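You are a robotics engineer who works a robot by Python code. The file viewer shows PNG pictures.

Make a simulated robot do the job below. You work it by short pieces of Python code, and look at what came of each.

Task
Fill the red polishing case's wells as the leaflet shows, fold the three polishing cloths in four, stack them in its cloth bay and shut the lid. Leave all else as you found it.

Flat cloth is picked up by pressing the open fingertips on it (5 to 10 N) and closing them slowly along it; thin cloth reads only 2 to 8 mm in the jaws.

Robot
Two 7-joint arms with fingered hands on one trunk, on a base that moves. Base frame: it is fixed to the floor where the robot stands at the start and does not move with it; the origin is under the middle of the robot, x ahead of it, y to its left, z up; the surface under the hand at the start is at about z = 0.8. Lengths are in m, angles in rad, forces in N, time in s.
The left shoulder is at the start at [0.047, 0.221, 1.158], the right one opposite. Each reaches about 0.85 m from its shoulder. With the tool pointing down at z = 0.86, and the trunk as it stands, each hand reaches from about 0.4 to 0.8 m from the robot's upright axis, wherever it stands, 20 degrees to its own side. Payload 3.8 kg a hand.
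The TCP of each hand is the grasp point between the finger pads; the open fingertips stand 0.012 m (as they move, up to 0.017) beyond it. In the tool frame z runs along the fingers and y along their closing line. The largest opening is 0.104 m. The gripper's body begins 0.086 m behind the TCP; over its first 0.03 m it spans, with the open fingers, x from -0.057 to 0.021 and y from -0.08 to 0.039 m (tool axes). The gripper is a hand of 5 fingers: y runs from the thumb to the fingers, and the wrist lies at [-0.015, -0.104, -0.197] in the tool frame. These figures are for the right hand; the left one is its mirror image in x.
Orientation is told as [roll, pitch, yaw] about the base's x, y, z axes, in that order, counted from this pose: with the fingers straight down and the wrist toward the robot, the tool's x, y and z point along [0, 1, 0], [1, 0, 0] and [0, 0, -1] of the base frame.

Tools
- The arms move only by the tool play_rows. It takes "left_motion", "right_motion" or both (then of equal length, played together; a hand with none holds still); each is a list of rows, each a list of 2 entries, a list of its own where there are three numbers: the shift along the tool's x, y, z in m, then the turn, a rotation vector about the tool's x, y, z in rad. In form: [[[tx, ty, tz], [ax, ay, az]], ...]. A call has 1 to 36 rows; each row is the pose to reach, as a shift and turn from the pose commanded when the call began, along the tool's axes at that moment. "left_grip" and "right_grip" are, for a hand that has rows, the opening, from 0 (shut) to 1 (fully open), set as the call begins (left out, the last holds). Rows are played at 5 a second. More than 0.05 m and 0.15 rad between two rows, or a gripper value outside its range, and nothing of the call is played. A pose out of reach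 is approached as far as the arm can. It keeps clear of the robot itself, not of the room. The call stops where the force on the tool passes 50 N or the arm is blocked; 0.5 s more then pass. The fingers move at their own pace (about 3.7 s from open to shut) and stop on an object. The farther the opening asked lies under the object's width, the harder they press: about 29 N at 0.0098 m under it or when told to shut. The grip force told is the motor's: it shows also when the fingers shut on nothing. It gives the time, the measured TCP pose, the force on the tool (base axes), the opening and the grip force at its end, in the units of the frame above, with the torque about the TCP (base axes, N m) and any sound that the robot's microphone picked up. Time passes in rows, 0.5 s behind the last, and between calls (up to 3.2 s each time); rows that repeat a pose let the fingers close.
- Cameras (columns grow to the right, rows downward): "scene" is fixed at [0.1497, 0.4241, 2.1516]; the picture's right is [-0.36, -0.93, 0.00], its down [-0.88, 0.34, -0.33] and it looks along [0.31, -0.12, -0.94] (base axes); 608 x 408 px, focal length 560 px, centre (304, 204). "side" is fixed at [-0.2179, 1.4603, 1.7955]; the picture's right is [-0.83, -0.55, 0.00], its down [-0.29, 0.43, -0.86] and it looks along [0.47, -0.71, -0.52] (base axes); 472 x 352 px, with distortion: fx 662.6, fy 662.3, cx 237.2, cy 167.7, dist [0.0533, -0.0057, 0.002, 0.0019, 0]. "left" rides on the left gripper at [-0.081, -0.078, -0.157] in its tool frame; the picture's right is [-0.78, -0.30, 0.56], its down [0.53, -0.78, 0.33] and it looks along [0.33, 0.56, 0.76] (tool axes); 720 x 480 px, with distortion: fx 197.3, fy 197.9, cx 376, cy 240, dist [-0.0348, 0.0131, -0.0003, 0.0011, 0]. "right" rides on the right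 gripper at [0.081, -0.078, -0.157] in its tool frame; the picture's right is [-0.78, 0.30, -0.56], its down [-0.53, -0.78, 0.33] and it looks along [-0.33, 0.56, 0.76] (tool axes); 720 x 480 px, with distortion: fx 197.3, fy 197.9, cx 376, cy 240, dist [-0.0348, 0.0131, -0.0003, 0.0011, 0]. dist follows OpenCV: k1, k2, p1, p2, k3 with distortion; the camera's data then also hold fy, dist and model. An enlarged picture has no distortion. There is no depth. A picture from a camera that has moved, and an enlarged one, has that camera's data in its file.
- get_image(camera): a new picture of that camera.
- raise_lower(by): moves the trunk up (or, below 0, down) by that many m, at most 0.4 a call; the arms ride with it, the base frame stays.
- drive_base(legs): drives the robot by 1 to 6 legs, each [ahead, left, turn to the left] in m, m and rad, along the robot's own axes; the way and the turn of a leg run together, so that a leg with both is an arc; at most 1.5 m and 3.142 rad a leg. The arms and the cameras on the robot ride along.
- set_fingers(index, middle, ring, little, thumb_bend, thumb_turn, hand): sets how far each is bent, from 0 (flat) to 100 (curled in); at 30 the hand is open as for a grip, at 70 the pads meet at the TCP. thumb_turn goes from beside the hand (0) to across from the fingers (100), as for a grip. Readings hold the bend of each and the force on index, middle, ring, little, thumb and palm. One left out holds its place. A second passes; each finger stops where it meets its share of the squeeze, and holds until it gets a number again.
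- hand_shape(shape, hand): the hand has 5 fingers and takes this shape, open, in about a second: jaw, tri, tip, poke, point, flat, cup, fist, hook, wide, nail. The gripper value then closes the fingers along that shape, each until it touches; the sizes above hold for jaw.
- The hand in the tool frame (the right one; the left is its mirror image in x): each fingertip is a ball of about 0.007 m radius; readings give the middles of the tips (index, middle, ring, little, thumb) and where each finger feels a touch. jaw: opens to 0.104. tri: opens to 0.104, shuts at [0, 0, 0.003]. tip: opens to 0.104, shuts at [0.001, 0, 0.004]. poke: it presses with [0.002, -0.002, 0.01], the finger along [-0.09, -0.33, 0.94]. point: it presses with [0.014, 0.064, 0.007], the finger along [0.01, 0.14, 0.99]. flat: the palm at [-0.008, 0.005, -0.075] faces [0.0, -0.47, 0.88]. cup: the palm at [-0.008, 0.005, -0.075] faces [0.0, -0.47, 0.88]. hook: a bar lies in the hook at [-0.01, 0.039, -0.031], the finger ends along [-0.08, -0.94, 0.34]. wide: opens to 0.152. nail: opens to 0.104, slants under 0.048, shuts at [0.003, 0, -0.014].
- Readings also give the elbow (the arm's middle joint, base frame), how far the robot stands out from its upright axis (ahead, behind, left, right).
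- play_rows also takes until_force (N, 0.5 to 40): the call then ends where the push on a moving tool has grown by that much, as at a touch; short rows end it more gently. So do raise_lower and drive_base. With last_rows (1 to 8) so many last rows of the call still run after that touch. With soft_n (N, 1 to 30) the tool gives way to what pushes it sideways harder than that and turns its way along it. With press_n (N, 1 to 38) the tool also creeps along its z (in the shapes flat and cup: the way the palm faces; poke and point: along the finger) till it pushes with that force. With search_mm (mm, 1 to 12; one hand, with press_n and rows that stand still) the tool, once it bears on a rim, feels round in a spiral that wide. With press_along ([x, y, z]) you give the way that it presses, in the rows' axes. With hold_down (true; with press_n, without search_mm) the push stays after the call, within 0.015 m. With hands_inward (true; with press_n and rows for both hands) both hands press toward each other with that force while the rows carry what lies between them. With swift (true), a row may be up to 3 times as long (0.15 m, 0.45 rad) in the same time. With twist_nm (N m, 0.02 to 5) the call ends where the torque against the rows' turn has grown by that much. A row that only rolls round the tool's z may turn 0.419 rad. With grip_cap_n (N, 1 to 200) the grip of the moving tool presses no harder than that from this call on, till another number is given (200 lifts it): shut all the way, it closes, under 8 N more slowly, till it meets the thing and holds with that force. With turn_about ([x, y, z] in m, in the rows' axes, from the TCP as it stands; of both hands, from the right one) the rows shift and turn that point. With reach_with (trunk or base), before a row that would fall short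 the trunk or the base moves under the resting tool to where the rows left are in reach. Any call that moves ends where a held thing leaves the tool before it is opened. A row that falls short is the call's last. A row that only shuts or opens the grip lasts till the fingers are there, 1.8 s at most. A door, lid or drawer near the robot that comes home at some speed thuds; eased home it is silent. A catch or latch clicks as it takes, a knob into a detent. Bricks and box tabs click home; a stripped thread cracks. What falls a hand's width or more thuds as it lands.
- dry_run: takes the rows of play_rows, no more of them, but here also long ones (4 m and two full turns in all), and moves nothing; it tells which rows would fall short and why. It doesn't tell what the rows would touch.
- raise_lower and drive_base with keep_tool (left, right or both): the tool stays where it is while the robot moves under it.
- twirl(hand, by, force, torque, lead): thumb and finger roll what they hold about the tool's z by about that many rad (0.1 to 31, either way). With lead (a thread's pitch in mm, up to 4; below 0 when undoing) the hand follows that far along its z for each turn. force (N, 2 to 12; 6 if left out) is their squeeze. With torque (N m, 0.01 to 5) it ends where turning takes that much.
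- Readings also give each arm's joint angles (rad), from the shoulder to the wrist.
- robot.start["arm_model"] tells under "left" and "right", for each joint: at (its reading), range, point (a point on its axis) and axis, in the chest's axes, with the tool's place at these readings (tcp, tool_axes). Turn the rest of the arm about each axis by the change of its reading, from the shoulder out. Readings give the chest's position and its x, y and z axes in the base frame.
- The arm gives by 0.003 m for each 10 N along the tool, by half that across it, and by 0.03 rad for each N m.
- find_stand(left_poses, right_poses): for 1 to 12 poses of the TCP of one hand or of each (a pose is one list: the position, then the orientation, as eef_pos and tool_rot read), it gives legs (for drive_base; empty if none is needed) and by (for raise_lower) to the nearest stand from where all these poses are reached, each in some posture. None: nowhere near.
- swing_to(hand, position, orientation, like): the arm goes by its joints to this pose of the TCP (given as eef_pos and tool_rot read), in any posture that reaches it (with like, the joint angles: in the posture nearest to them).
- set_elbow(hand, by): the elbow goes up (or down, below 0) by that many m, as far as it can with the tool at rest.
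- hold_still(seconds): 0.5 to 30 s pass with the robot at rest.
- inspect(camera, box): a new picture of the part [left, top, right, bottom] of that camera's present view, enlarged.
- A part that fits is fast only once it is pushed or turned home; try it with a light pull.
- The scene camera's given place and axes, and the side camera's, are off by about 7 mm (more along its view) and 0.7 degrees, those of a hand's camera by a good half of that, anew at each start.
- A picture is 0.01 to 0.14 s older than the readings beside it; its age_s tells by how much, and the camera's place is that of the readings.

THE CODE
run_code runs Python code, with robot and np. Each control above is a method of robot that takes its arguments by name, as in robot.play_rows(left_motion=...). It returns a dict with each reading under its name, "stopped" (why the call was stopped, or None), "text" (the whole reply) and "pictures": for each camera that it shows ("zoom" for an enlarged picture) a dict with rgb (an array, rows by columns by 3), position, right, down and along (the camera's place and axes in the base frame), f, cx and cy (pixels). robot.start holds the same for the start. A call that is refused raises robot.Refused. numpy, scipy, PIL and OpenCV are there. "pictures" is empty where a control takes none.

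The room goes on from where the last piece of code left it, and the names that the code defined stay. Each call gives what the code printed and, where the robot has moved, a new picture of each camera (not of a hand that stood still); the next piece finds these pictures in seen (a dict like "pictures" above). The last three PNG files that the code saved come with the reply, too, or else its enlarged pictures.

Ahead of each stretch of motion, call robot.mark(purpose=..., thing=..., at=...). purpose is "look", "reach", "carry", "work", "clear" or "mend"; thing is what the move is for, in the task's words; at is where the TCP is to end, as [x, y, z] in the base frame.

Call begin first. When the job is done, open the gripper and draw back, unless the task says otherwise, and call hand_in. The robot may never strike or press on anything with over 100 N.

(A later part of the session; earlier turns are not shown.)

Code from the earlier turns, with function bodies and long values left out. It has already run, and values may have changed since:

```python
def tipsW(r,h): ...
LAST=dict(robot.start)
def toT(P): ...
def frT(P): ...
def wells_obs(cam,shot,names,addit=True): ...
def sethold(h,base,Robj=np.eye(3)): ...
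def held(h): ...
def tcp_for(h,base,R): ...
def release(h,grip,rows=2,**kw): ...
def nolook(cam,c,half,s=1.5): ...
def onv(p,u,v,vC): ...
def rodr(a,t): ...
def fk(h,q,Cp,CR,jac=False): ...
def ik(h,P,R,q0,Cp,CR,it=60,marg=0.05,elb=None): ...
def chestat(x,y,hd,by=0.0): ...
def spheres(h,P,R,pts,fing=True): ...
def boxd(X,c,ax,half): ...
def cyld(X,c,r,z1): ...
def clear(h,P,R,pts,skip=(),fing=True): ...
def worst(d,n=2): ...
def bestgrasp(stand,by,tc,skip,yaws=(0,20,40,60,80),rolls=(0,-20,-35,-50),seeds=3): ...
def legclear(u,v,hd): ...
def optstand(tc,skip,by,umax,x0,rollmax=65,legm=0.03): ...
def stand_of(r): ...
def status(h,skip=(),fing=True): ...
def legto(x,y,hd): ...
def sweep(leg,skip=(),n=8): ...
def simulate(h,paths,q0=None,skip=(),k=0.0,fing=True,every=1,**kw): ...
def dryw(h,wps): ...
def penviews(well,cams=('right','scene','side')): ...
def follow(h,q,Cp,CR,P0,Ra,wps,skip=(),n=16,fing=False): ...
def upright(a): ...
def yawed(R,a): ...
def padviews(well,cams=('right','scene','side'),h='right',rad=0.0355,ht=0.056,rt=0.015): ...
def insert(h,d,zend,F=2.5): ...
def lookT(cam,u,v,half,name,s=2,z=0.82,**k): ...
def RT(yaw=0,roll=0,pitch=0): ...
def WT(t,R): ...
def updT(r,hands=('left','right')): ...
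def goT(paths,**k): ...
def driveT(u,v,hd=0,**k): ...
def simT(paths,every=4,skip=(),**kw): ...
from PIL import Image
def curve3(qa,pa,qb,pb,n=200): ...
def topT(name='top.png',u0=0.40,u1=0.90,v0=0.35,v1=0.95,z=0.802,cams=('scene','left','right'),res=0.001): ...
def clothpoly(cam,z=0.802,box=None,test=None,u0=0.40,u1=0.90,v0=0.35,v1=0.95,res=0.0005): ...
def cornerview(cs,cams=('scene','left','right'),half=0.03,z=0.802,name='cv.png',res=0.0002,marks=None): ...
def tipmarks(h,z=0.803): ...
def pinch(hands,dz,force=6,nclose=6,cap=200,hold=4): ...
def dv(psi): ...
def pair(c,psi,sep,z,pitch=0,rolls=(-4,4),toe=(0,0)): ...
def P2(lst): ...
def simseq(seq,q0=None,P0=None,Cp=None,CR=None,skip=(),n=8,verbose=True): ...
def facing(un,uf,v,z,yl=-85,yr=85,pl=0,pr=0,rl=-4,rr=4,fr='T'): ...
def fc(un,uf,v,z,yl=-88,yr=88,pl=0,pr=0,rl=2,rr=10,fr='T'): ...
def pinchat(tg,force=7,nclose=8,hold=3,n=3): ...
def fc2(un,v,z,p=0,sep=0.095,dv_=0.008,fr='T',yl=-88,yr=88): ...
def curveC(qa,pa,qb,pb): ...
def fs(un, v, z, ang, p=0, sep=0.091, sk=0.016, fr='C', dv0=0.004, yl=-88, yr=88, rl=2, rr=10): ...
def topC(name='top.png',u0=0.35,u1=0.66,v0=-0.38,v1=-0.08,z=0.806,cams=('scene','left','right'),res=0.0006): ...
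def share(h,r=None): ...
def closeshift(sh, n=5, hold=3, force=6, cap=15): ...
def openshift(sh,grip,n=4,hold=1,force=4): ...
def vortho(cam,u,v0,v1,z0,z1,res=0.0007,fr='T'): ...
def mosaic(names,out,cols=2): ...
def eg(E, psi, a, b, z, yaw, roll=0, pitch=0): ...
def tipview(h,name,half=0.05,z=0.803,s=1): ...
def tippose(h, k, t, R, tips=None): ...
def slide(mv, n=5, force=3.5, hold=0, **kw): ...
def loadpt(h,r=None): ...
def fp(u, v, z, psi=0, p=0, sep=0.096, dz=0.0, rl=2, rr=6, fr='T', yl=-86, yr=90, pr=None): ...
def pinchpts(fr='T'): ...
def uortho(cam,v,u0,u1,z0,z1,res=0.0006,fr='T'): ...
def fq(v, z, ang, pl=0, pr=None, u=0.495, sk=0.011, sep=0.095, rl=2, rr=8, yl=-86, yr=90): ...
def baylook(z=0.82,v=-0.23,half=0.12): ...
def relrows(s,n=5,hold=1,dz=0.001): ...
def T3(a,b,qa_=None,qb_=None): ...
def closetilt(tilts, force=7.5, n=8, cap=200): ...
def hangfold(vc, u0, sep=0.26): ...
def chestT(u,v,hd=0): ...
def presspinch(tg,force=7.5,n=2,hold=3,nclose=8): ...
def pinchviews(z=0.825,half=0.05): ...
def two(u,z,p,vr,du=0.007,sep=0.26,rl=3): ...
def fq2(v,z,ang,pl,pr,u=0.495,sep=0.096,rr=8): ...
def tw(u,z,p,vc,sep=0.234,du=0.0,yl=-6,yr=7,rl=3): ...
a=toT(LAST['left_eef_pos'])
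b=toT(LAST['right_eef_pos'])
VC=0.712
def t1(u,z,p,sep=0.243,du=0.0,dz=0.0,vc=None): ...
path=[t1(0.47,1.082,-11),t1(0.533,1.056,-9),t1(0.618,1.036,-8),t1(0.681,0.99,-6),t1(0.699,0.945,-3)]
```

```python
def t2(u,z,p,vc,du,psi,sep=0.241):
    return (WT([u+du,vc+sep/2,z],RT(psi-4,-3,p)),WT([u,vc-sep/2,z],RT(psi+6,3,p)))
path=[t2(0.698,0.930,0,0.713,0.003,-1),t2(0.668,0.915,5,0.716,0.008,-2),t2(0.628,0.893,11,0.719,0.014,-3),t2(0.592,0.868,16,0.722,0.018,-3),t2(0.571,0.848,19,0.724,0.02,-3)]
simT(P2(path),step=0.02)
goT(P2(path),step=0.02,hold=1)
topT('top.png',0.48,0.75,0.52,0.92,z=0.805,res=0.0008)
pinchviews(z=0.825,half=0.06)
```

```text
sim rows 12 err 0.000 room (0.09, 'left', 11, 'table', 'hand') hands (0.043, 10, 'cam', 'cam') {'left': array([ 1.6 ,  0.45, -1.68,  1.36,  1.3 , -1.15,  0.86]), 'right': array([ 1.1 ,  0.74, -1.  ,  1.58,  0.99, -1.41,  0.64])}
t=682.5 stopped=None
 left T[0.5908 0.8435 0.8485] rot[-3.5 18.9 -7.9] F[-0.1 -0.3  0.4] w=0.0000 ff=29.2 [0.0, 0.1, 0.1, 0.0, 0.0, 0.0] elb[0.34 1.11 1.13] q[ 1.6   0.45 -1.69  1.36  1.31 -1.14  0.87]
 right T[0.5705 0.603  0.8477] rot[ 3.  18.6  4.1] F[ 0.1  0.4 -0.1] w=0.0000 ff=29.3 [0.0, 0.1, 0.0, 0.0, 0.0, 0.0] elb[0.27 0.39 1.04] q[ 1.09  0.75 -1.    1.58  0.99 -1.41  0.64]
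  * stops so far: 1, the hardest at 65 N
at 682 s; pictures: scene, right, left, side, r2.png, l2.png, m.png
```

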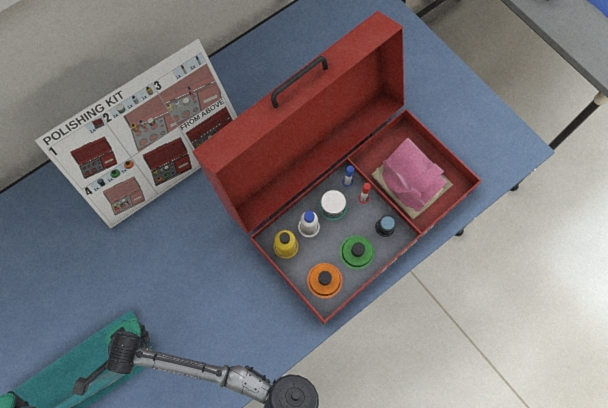

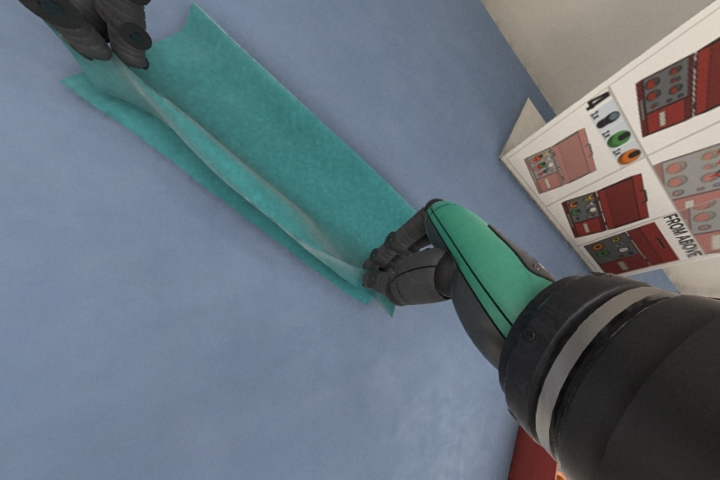

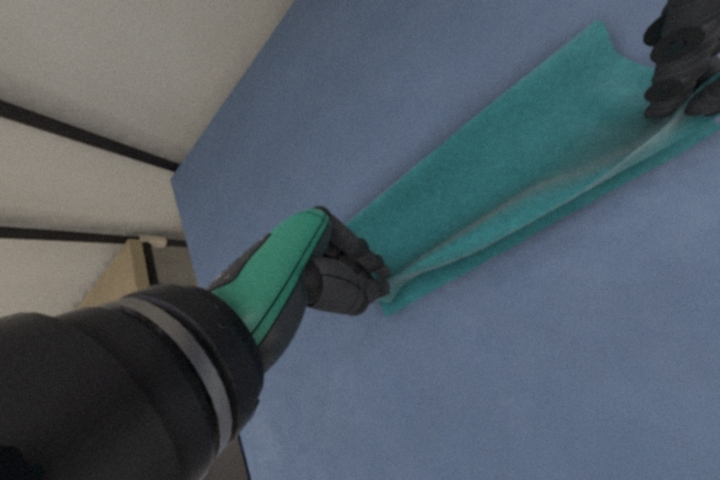

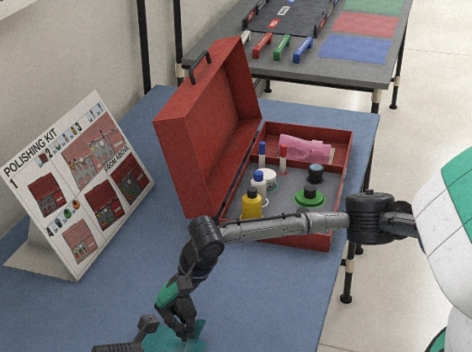

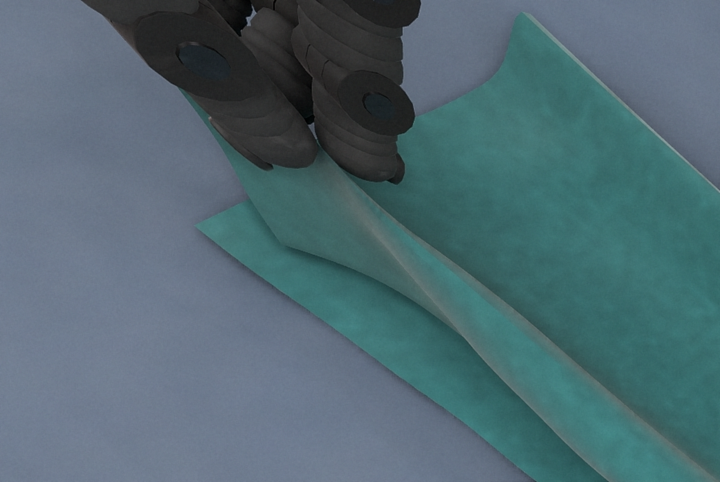

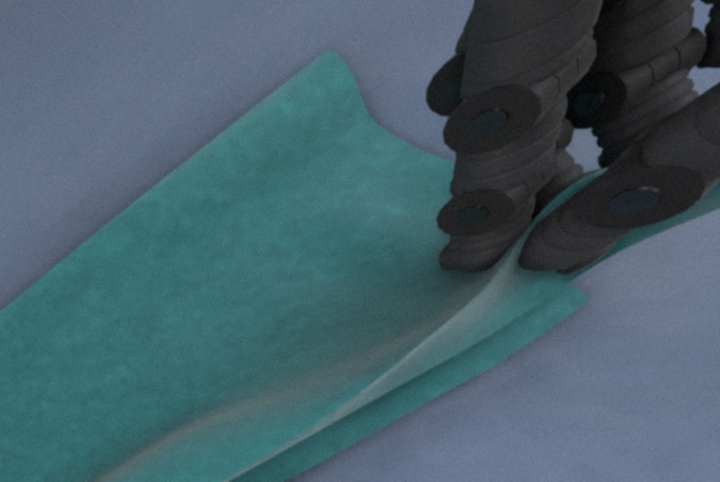

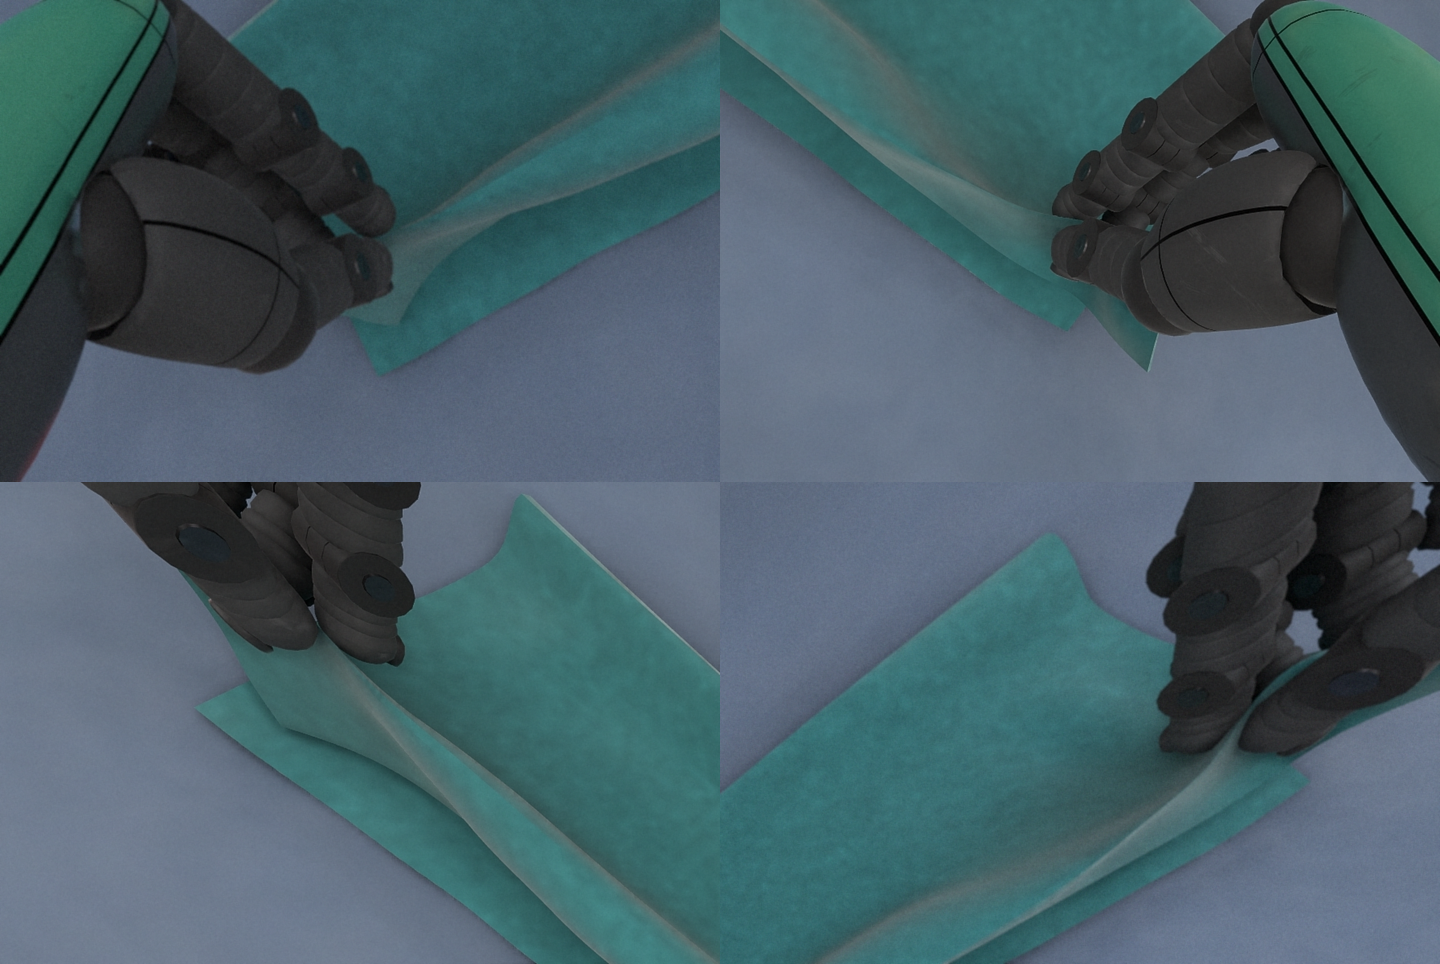

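View /workdir/runs/start0/top.png

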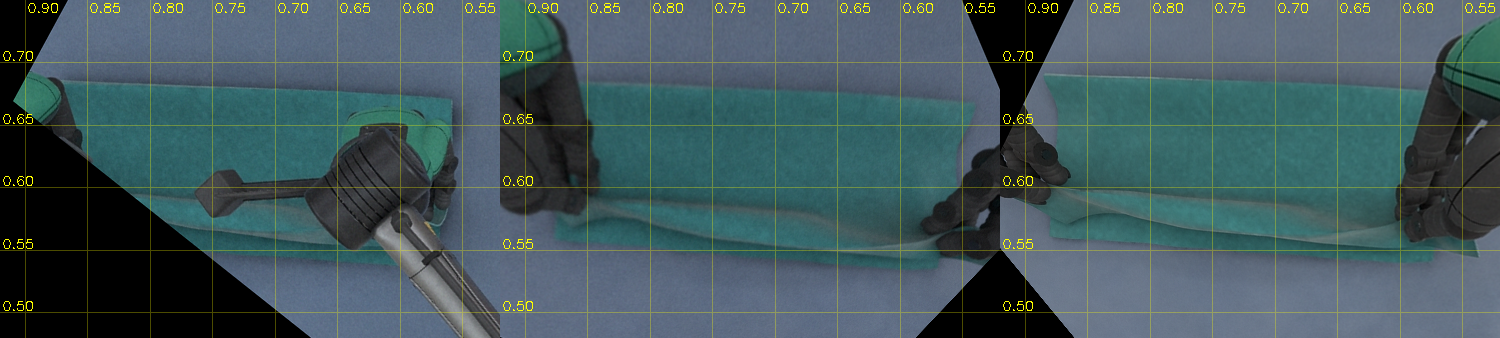

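```python
lookT('side',0.60,0.66,0.09,'s.png',s=1.36,z=0.82)
qa=lookT('left',0.58,0.72,0.09,'l.png',s=1,z=0.82); qb=lookT('right',0.58,0.72,0.09,'r.png',s=1,z=0.82)
lookT('scene',0.60,0.66,0.11,'c.png',s=1.18,z=0.82)
mosaic(['l.png','r.png','s.png','c.png'],'m.png')
```

```text
at 682 s; pictures: r.png, c.png, m.png
```

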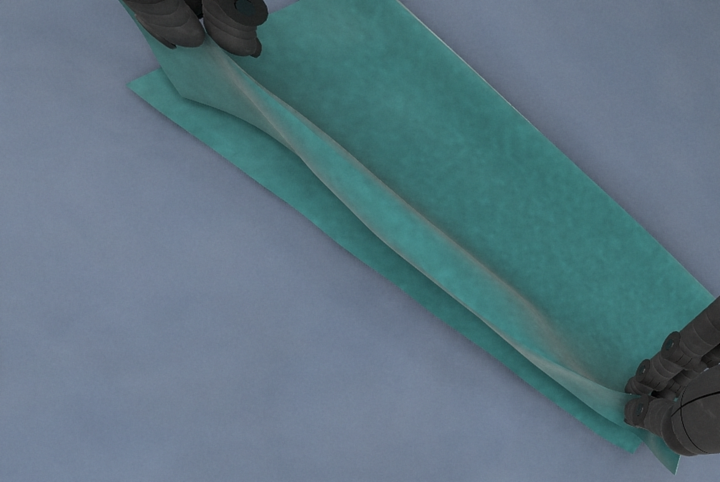

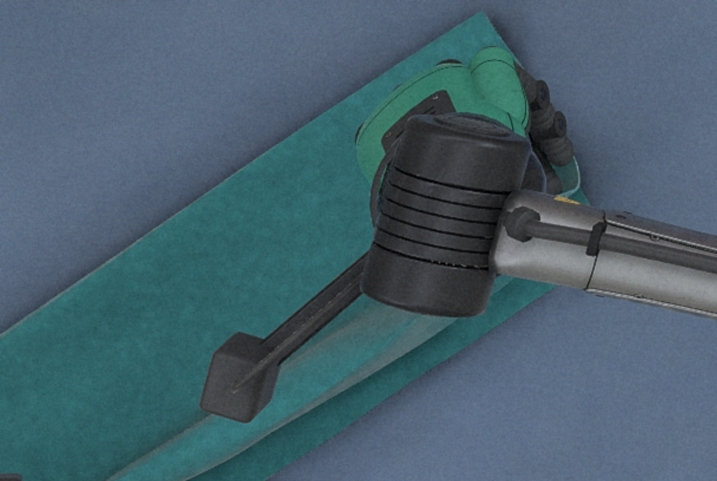

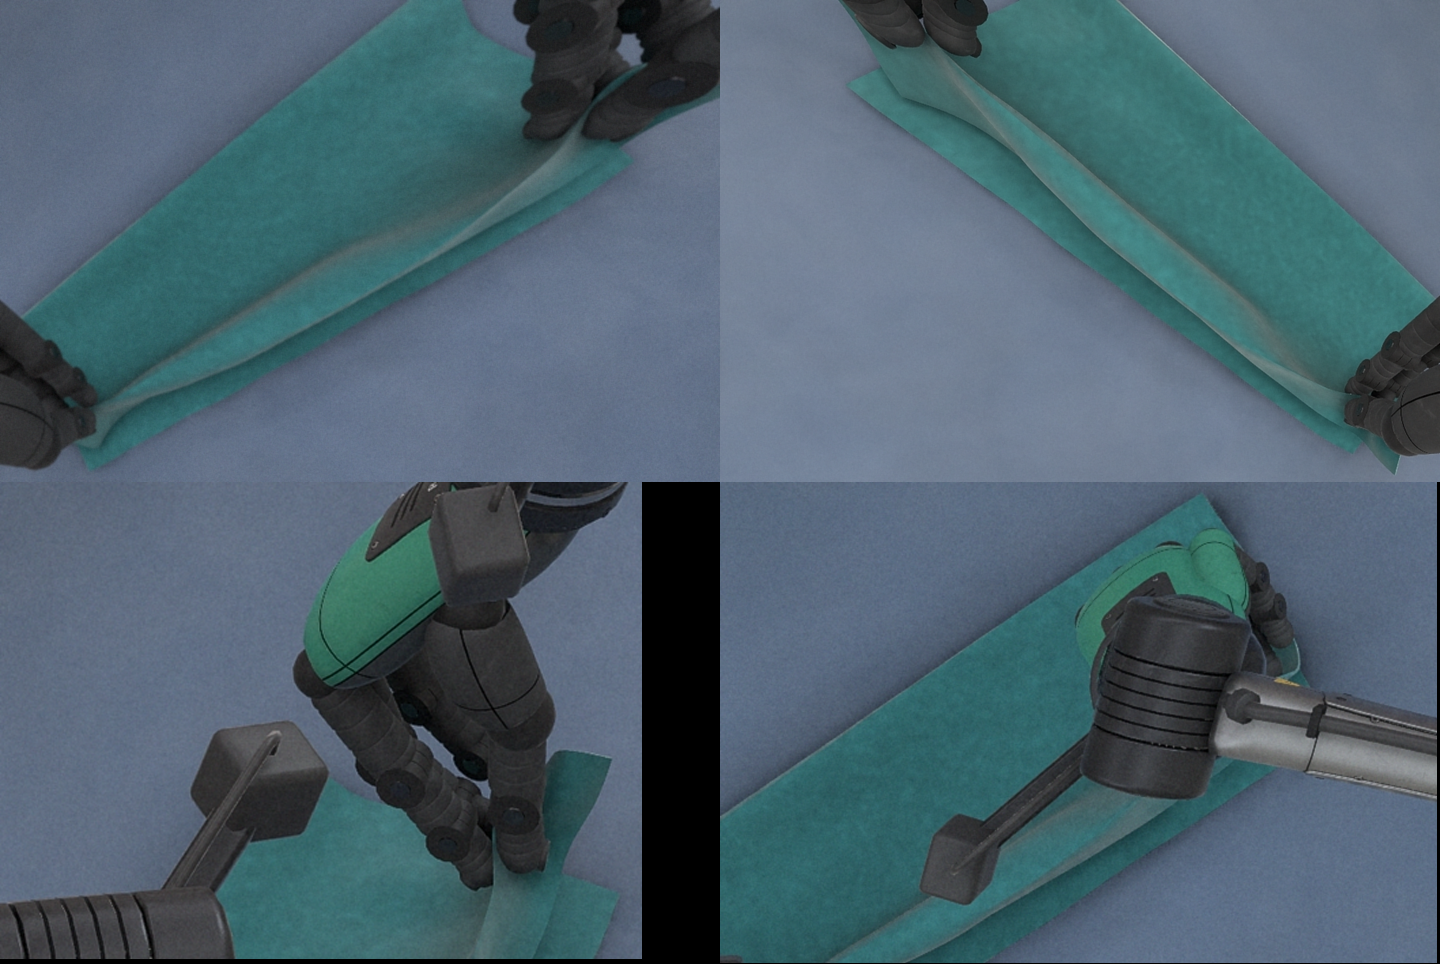

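```python
path=[t2(0.563,0.845,24,0.726,0.02,-3,0.242),t2(0.566,0.832,21,0.727,0.019,-3,0.241),t2(0.578,0.8175,6,0.727,0.018,-3,0.24)]
simT(P2(path),step=0.012)
goT(P2(path),step=0.012,hold=1)
topT('top.png',0.48,0.75,0.52,0.92,z=0.805,res=0.0008)
pinchviews(z=0.812,half=0.06)
Image.open('top.png').save('top2.png')
```

```text
sim rows 15 err 0.000 room (0.065, 'left', 11, 'table', 'hand') hands (0.042, 3, 'cam', 'cam') {'left': array([ 1.56,  0.54, -1.76,  1.54,  0.98, -0.96,  1.12]), 'right': array([ 0.97,  0.82, -1.02,  1.72,  0.77, -1.17,  0.77])}
t=686.0 stopped=None
 left T[0.5955 0.8472 0.8181] rot[-2.9  6.1 -7.6] F[-0.8 -0.9  2.9] w=0.0000 ff=28.9 [0.1, 0.0, 0.1, 0.1, 0.0, 0.0] elb[0.33 1.14 1.12] q[ 1.56  0.54 -1.76  1.54  0.98 -0.97  1.12]
 right T[0.5778 0.6075 0.8187] rot[3.2 6.3 3.1] F[-0.3  0.9  1.1] w=0.0000 ff=29.1 [0.1, 0.0, 0.0, 0.1, 0.0, 0.0] elb[0.24 0.37 1.03] q[ 0.98  0.83 -1.04  1.72  0.78 -1.17  0.78]
  * stops so far: 1, the hardest at 65 N
at 686 s; pictures: scene, right, left, side, l2.png, m.png, top2.png
```

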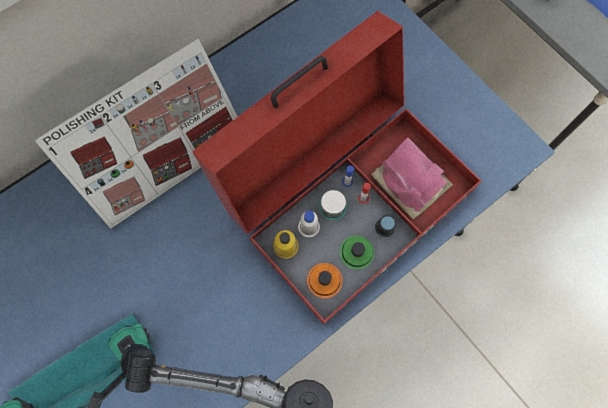

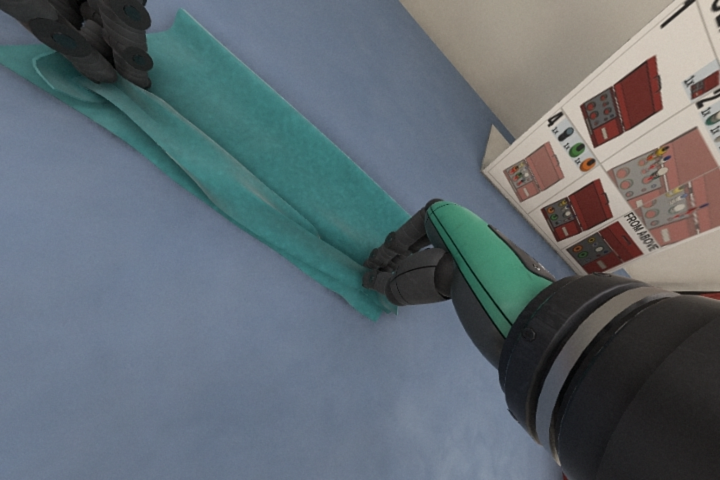

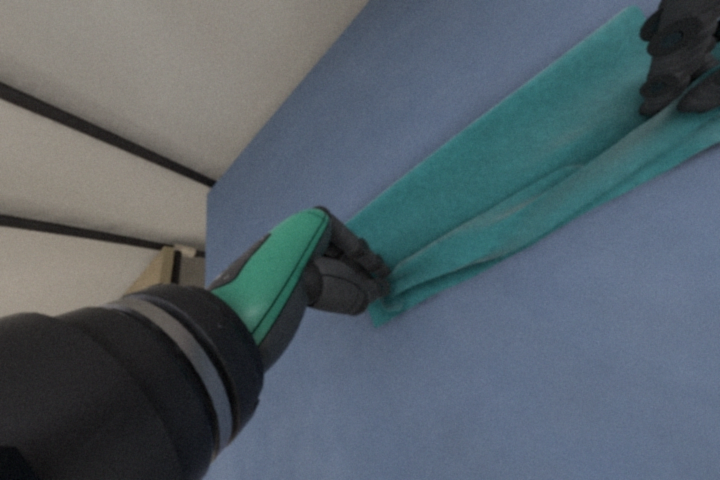

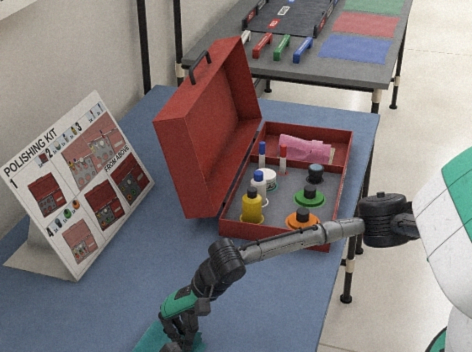

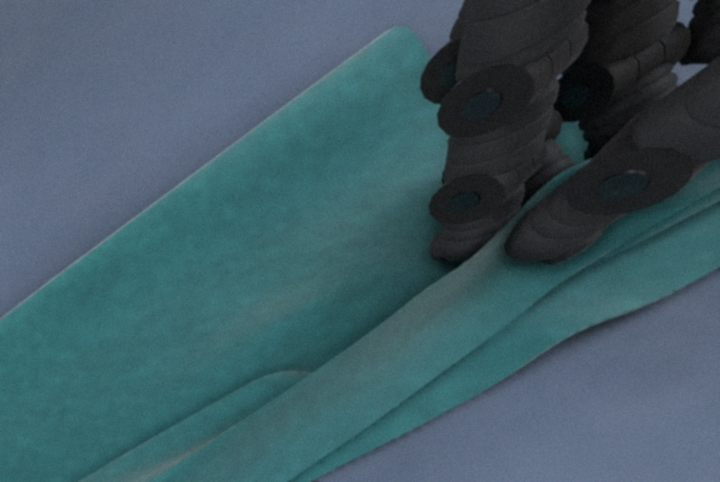

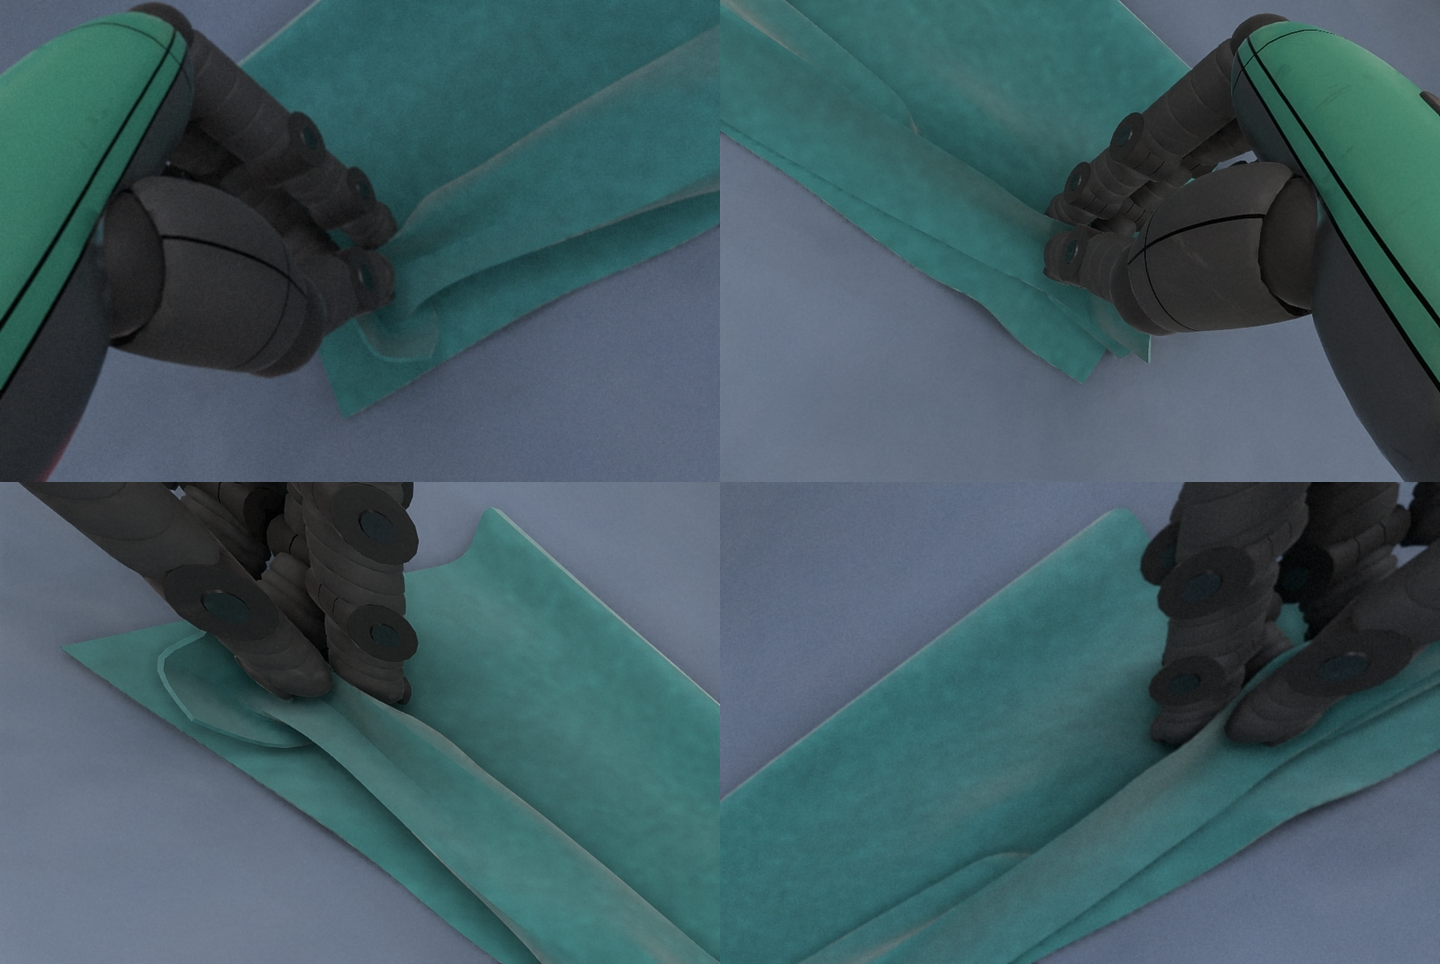

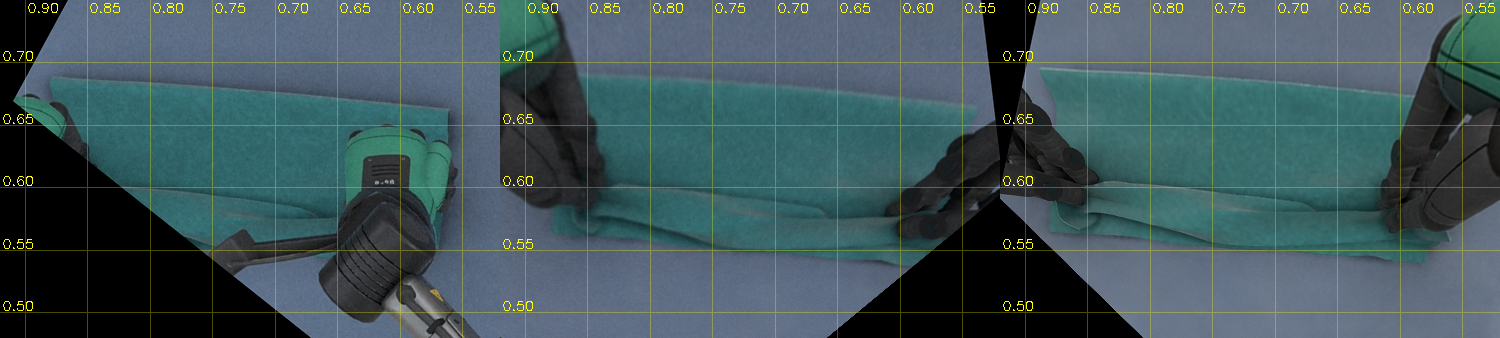

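```python
robot.mark(purpose='work',thing='teal polishing cloth (smooth its hem while letting go)',at=[float(x) for x in frT([0.565,0.608,0.816])])
rows=[[[0,-0.0125*s,0],[float(np.radians(-7.0*a)),0,0]] for s,a in [(0.05,0.7),(0.2,1),(0.4,1),(0.6,1),(0.8,1),(1,1),(1,1)]]
updT(robot.play_rows(left_motion=rows,right_motion=rows,left_grip=0.31,right_grip=0.31,press_n=4))
for h in ('left','right'): loadpt(h); print(np.round(toT(tipsW(LAST,h)),4)[[0,1,4]])
pinchviews(z=0.812,half=0.06)
topT('top.png',0.48,0.75,0.52,0.92,z=0.805,res=0.0008)
```

```text
t=687.9 stopped=None
 left T[0.5837 0.8482 0.8155] rot[-3.  -1.  -7.3] F[-0.2 -0.   2.3] w=0.0342 ff=6.3 [0.1, 0.1, 0.0, 0.0, 0.0, 0.0] elb[0.32 1.16 1.11] q[ 1.52  0.61 -1.78  1.69  0.74 -0.95  1.3 ]
 right T[0.5658 0.6064 0.815 ] rot[ 3.2 -0.9  2.8] F[0.  0.4 0.2] w=0.0334 ff=0.1 [0.0, 0.0, 0.0, 0.1, 0.0, 0.1] elb[0.22 0.35 1.02] q[ 0.89  0.91 -1.03  1.86  0.62 -1.08  0.91]
  * stops so far: 1, the hardest at 65 N
left Fz 2.3  load at x 0.0152 y -0.0055  finger share 0.39
[[0.6065 0.8386 0.8114]
 [0.6076 0.8567 0.8114]
 [0.5596 0.8508 0.8128]]
right Fz 0.2  load at x -0.3865 y -0.1746  finger share -3.23
[[0.5879 0.6137 0.8119]
 [0.589  0.5966 0.8121]
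 [0.5417 0.6053 0.8116]]
at 688 s; pictures: scene, right, left, side, l2.png, m.png, top.png
```

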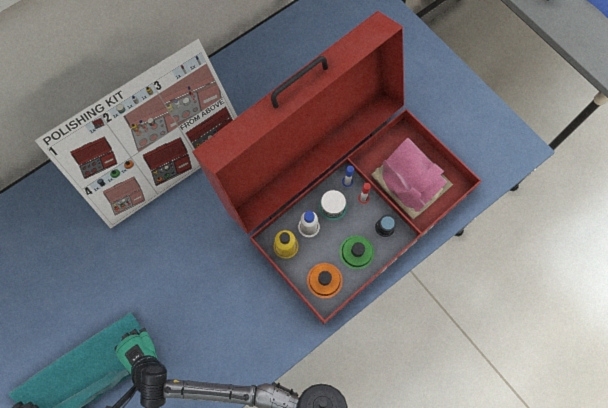

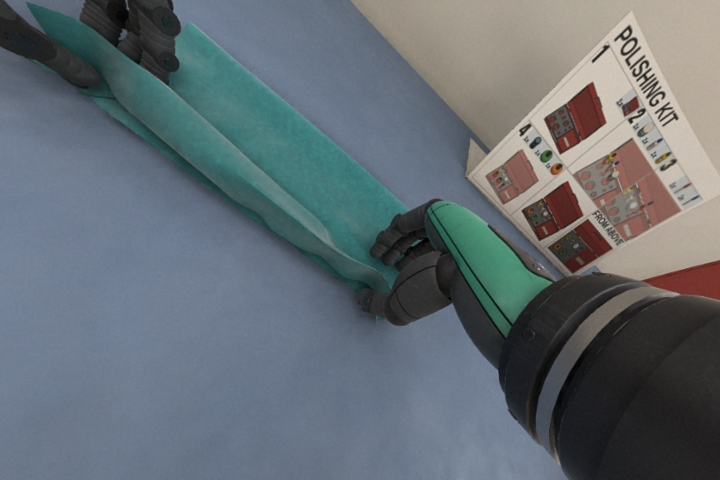

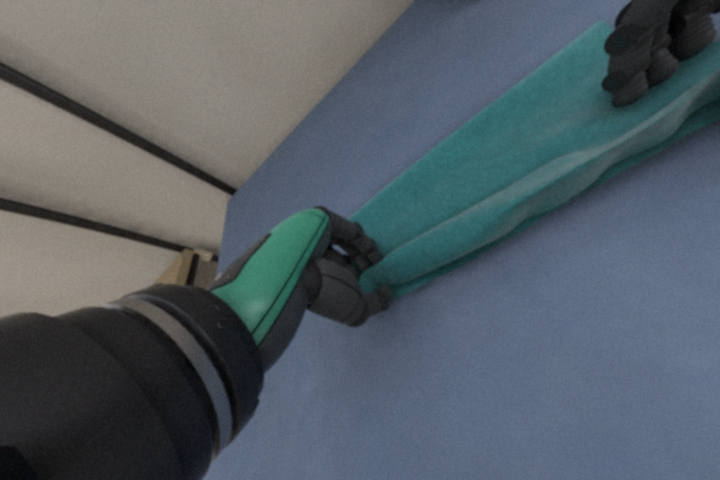

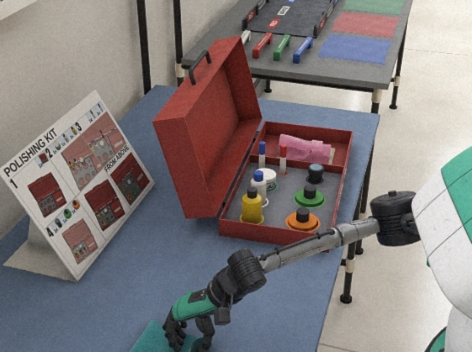

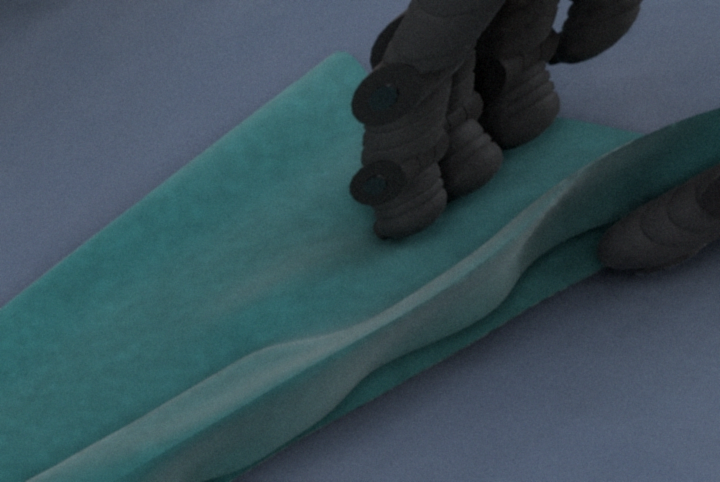

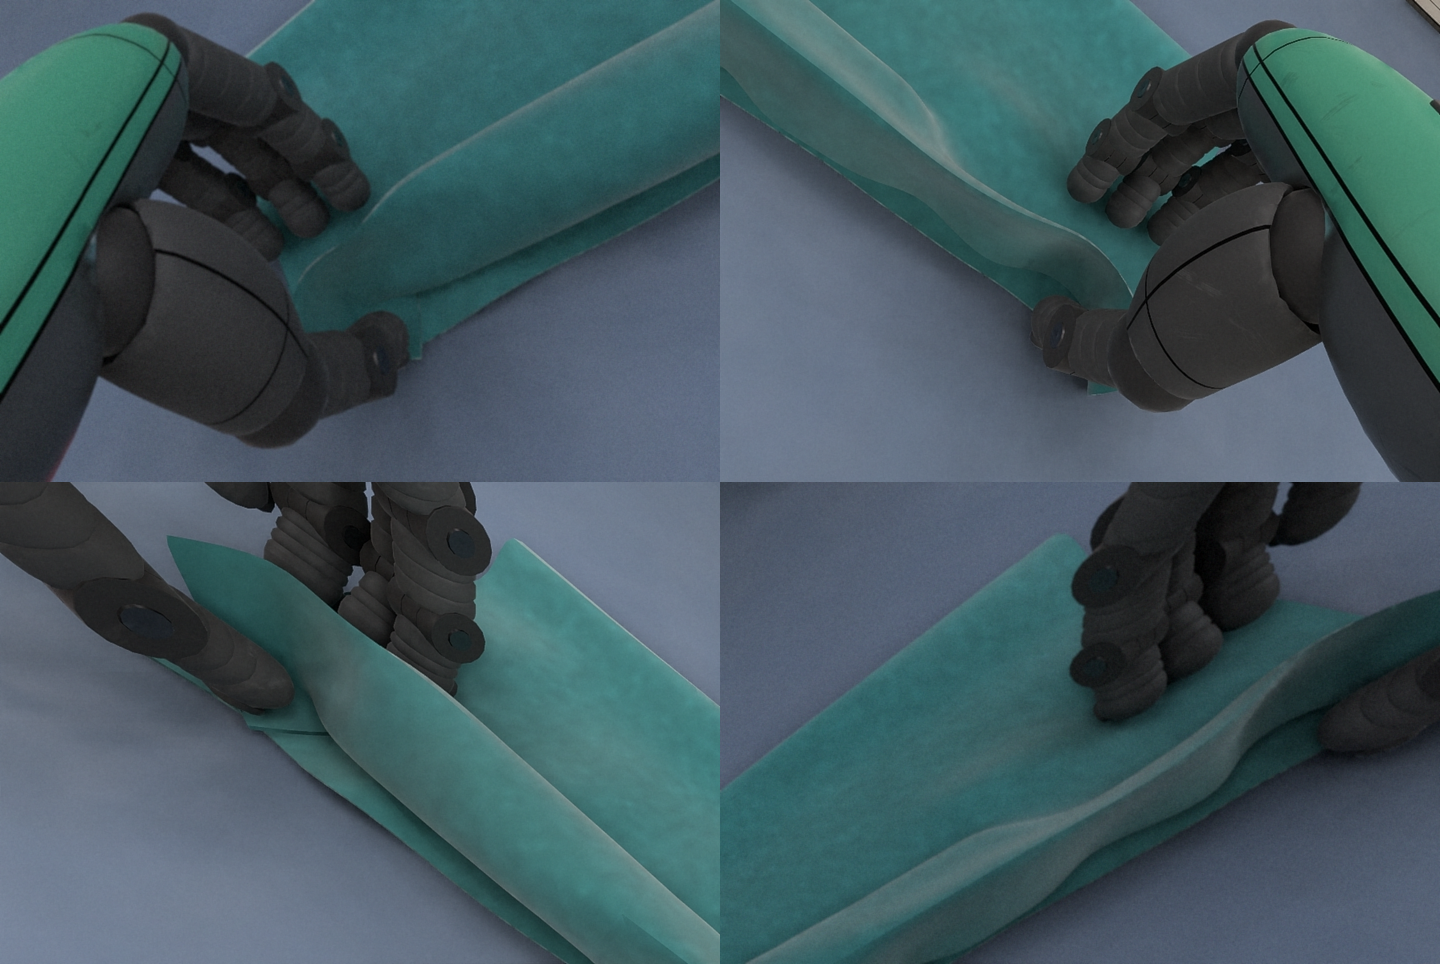

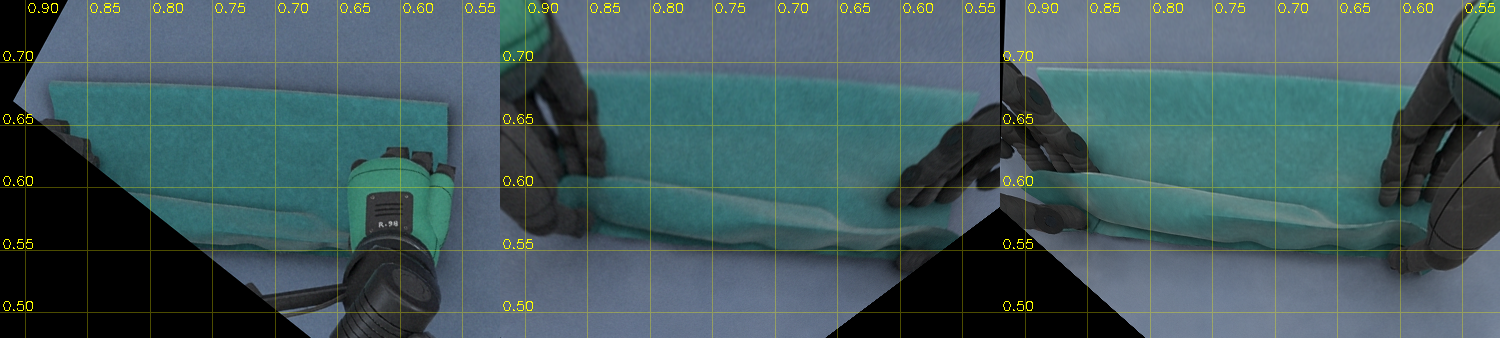

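```python
robot.mark(purpose='mend',thing='teal polishing cloth (open the uneven first fold)',at=[float(x) for x in frT([0.81,0.59,0.83])])
def upr(dy,dz,n=7): return [[[0,dy*min(1,(i+1)/2),-dz*min(1,(i+1)/2)],[0,0,0]] for i in range(n)]
updT(robot.play_rows(left_motion=upr(0.002,0.004),right_motion=upr(-0.001,0.0035),left_grip=0.0,right_grip=0.0))
for h in ('left','right'):
    t=np.array(LAST[h+'_fingertips']); print(h,t.tolist(),'gap %.4f'%(min(t[0,1],t[1,1])-t[4,1]))
pinchviews(z=0.815,half=0.055)
```

```text
t=690.1 stopped=None
 left T[0.5856 0.8488 0.8184] rot[-3.  -1.  -7.3] F[-0.1 -0.2  0.5] w=0.0074 ff=28.8 [0.0, 0.1, 0.0, 0.0, 0.0, 0.0] elb[0.32 1.16 1.11] q[ 1.53  0.61 -1.77  1.69  0.75 -0.96  1.29]
 right T[0.5649 0.6062 0.8181] rot[ 3.2 -0.9  2.8] F[0.2 0.2 0.5] w=0.0000 ff=15.3 [0.1, 0.0, 0.1, 0.1, 0.0, 0.0] elb[0.22 0.35 1.03] q[ 0.9   0.92 -1.03  1.86  0.63 -1.08  0.91]
  * left_mean force: [-0.14, -0.12, 0.51]
  * right_mean force: [-0.15, 0.25, 0.13]
  * stops so far: 1, the hardest at 65 N
left [[-0.0003, 0.0135, 0.004], [0.0114, 0.0065, 0.0025], [0.0272, 0.0054, 0.0003], [0.0429, 0.008, -0.012], [0.0006, 0.0027, -0.0032]] gap 0.0038
right [[0.0073, 0.0048, 0.0051], [-0.0105, 0.0041, 0.0048], [-0.0281, -0.0002, 0.0017], [-0.0428, 0.0018, -0.012], [0.0003, -0.0088, 0.0034]] gap 0.0129
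at 691 s; pictures: scene, right, left, side, r2.png, l2.png, m.png
```

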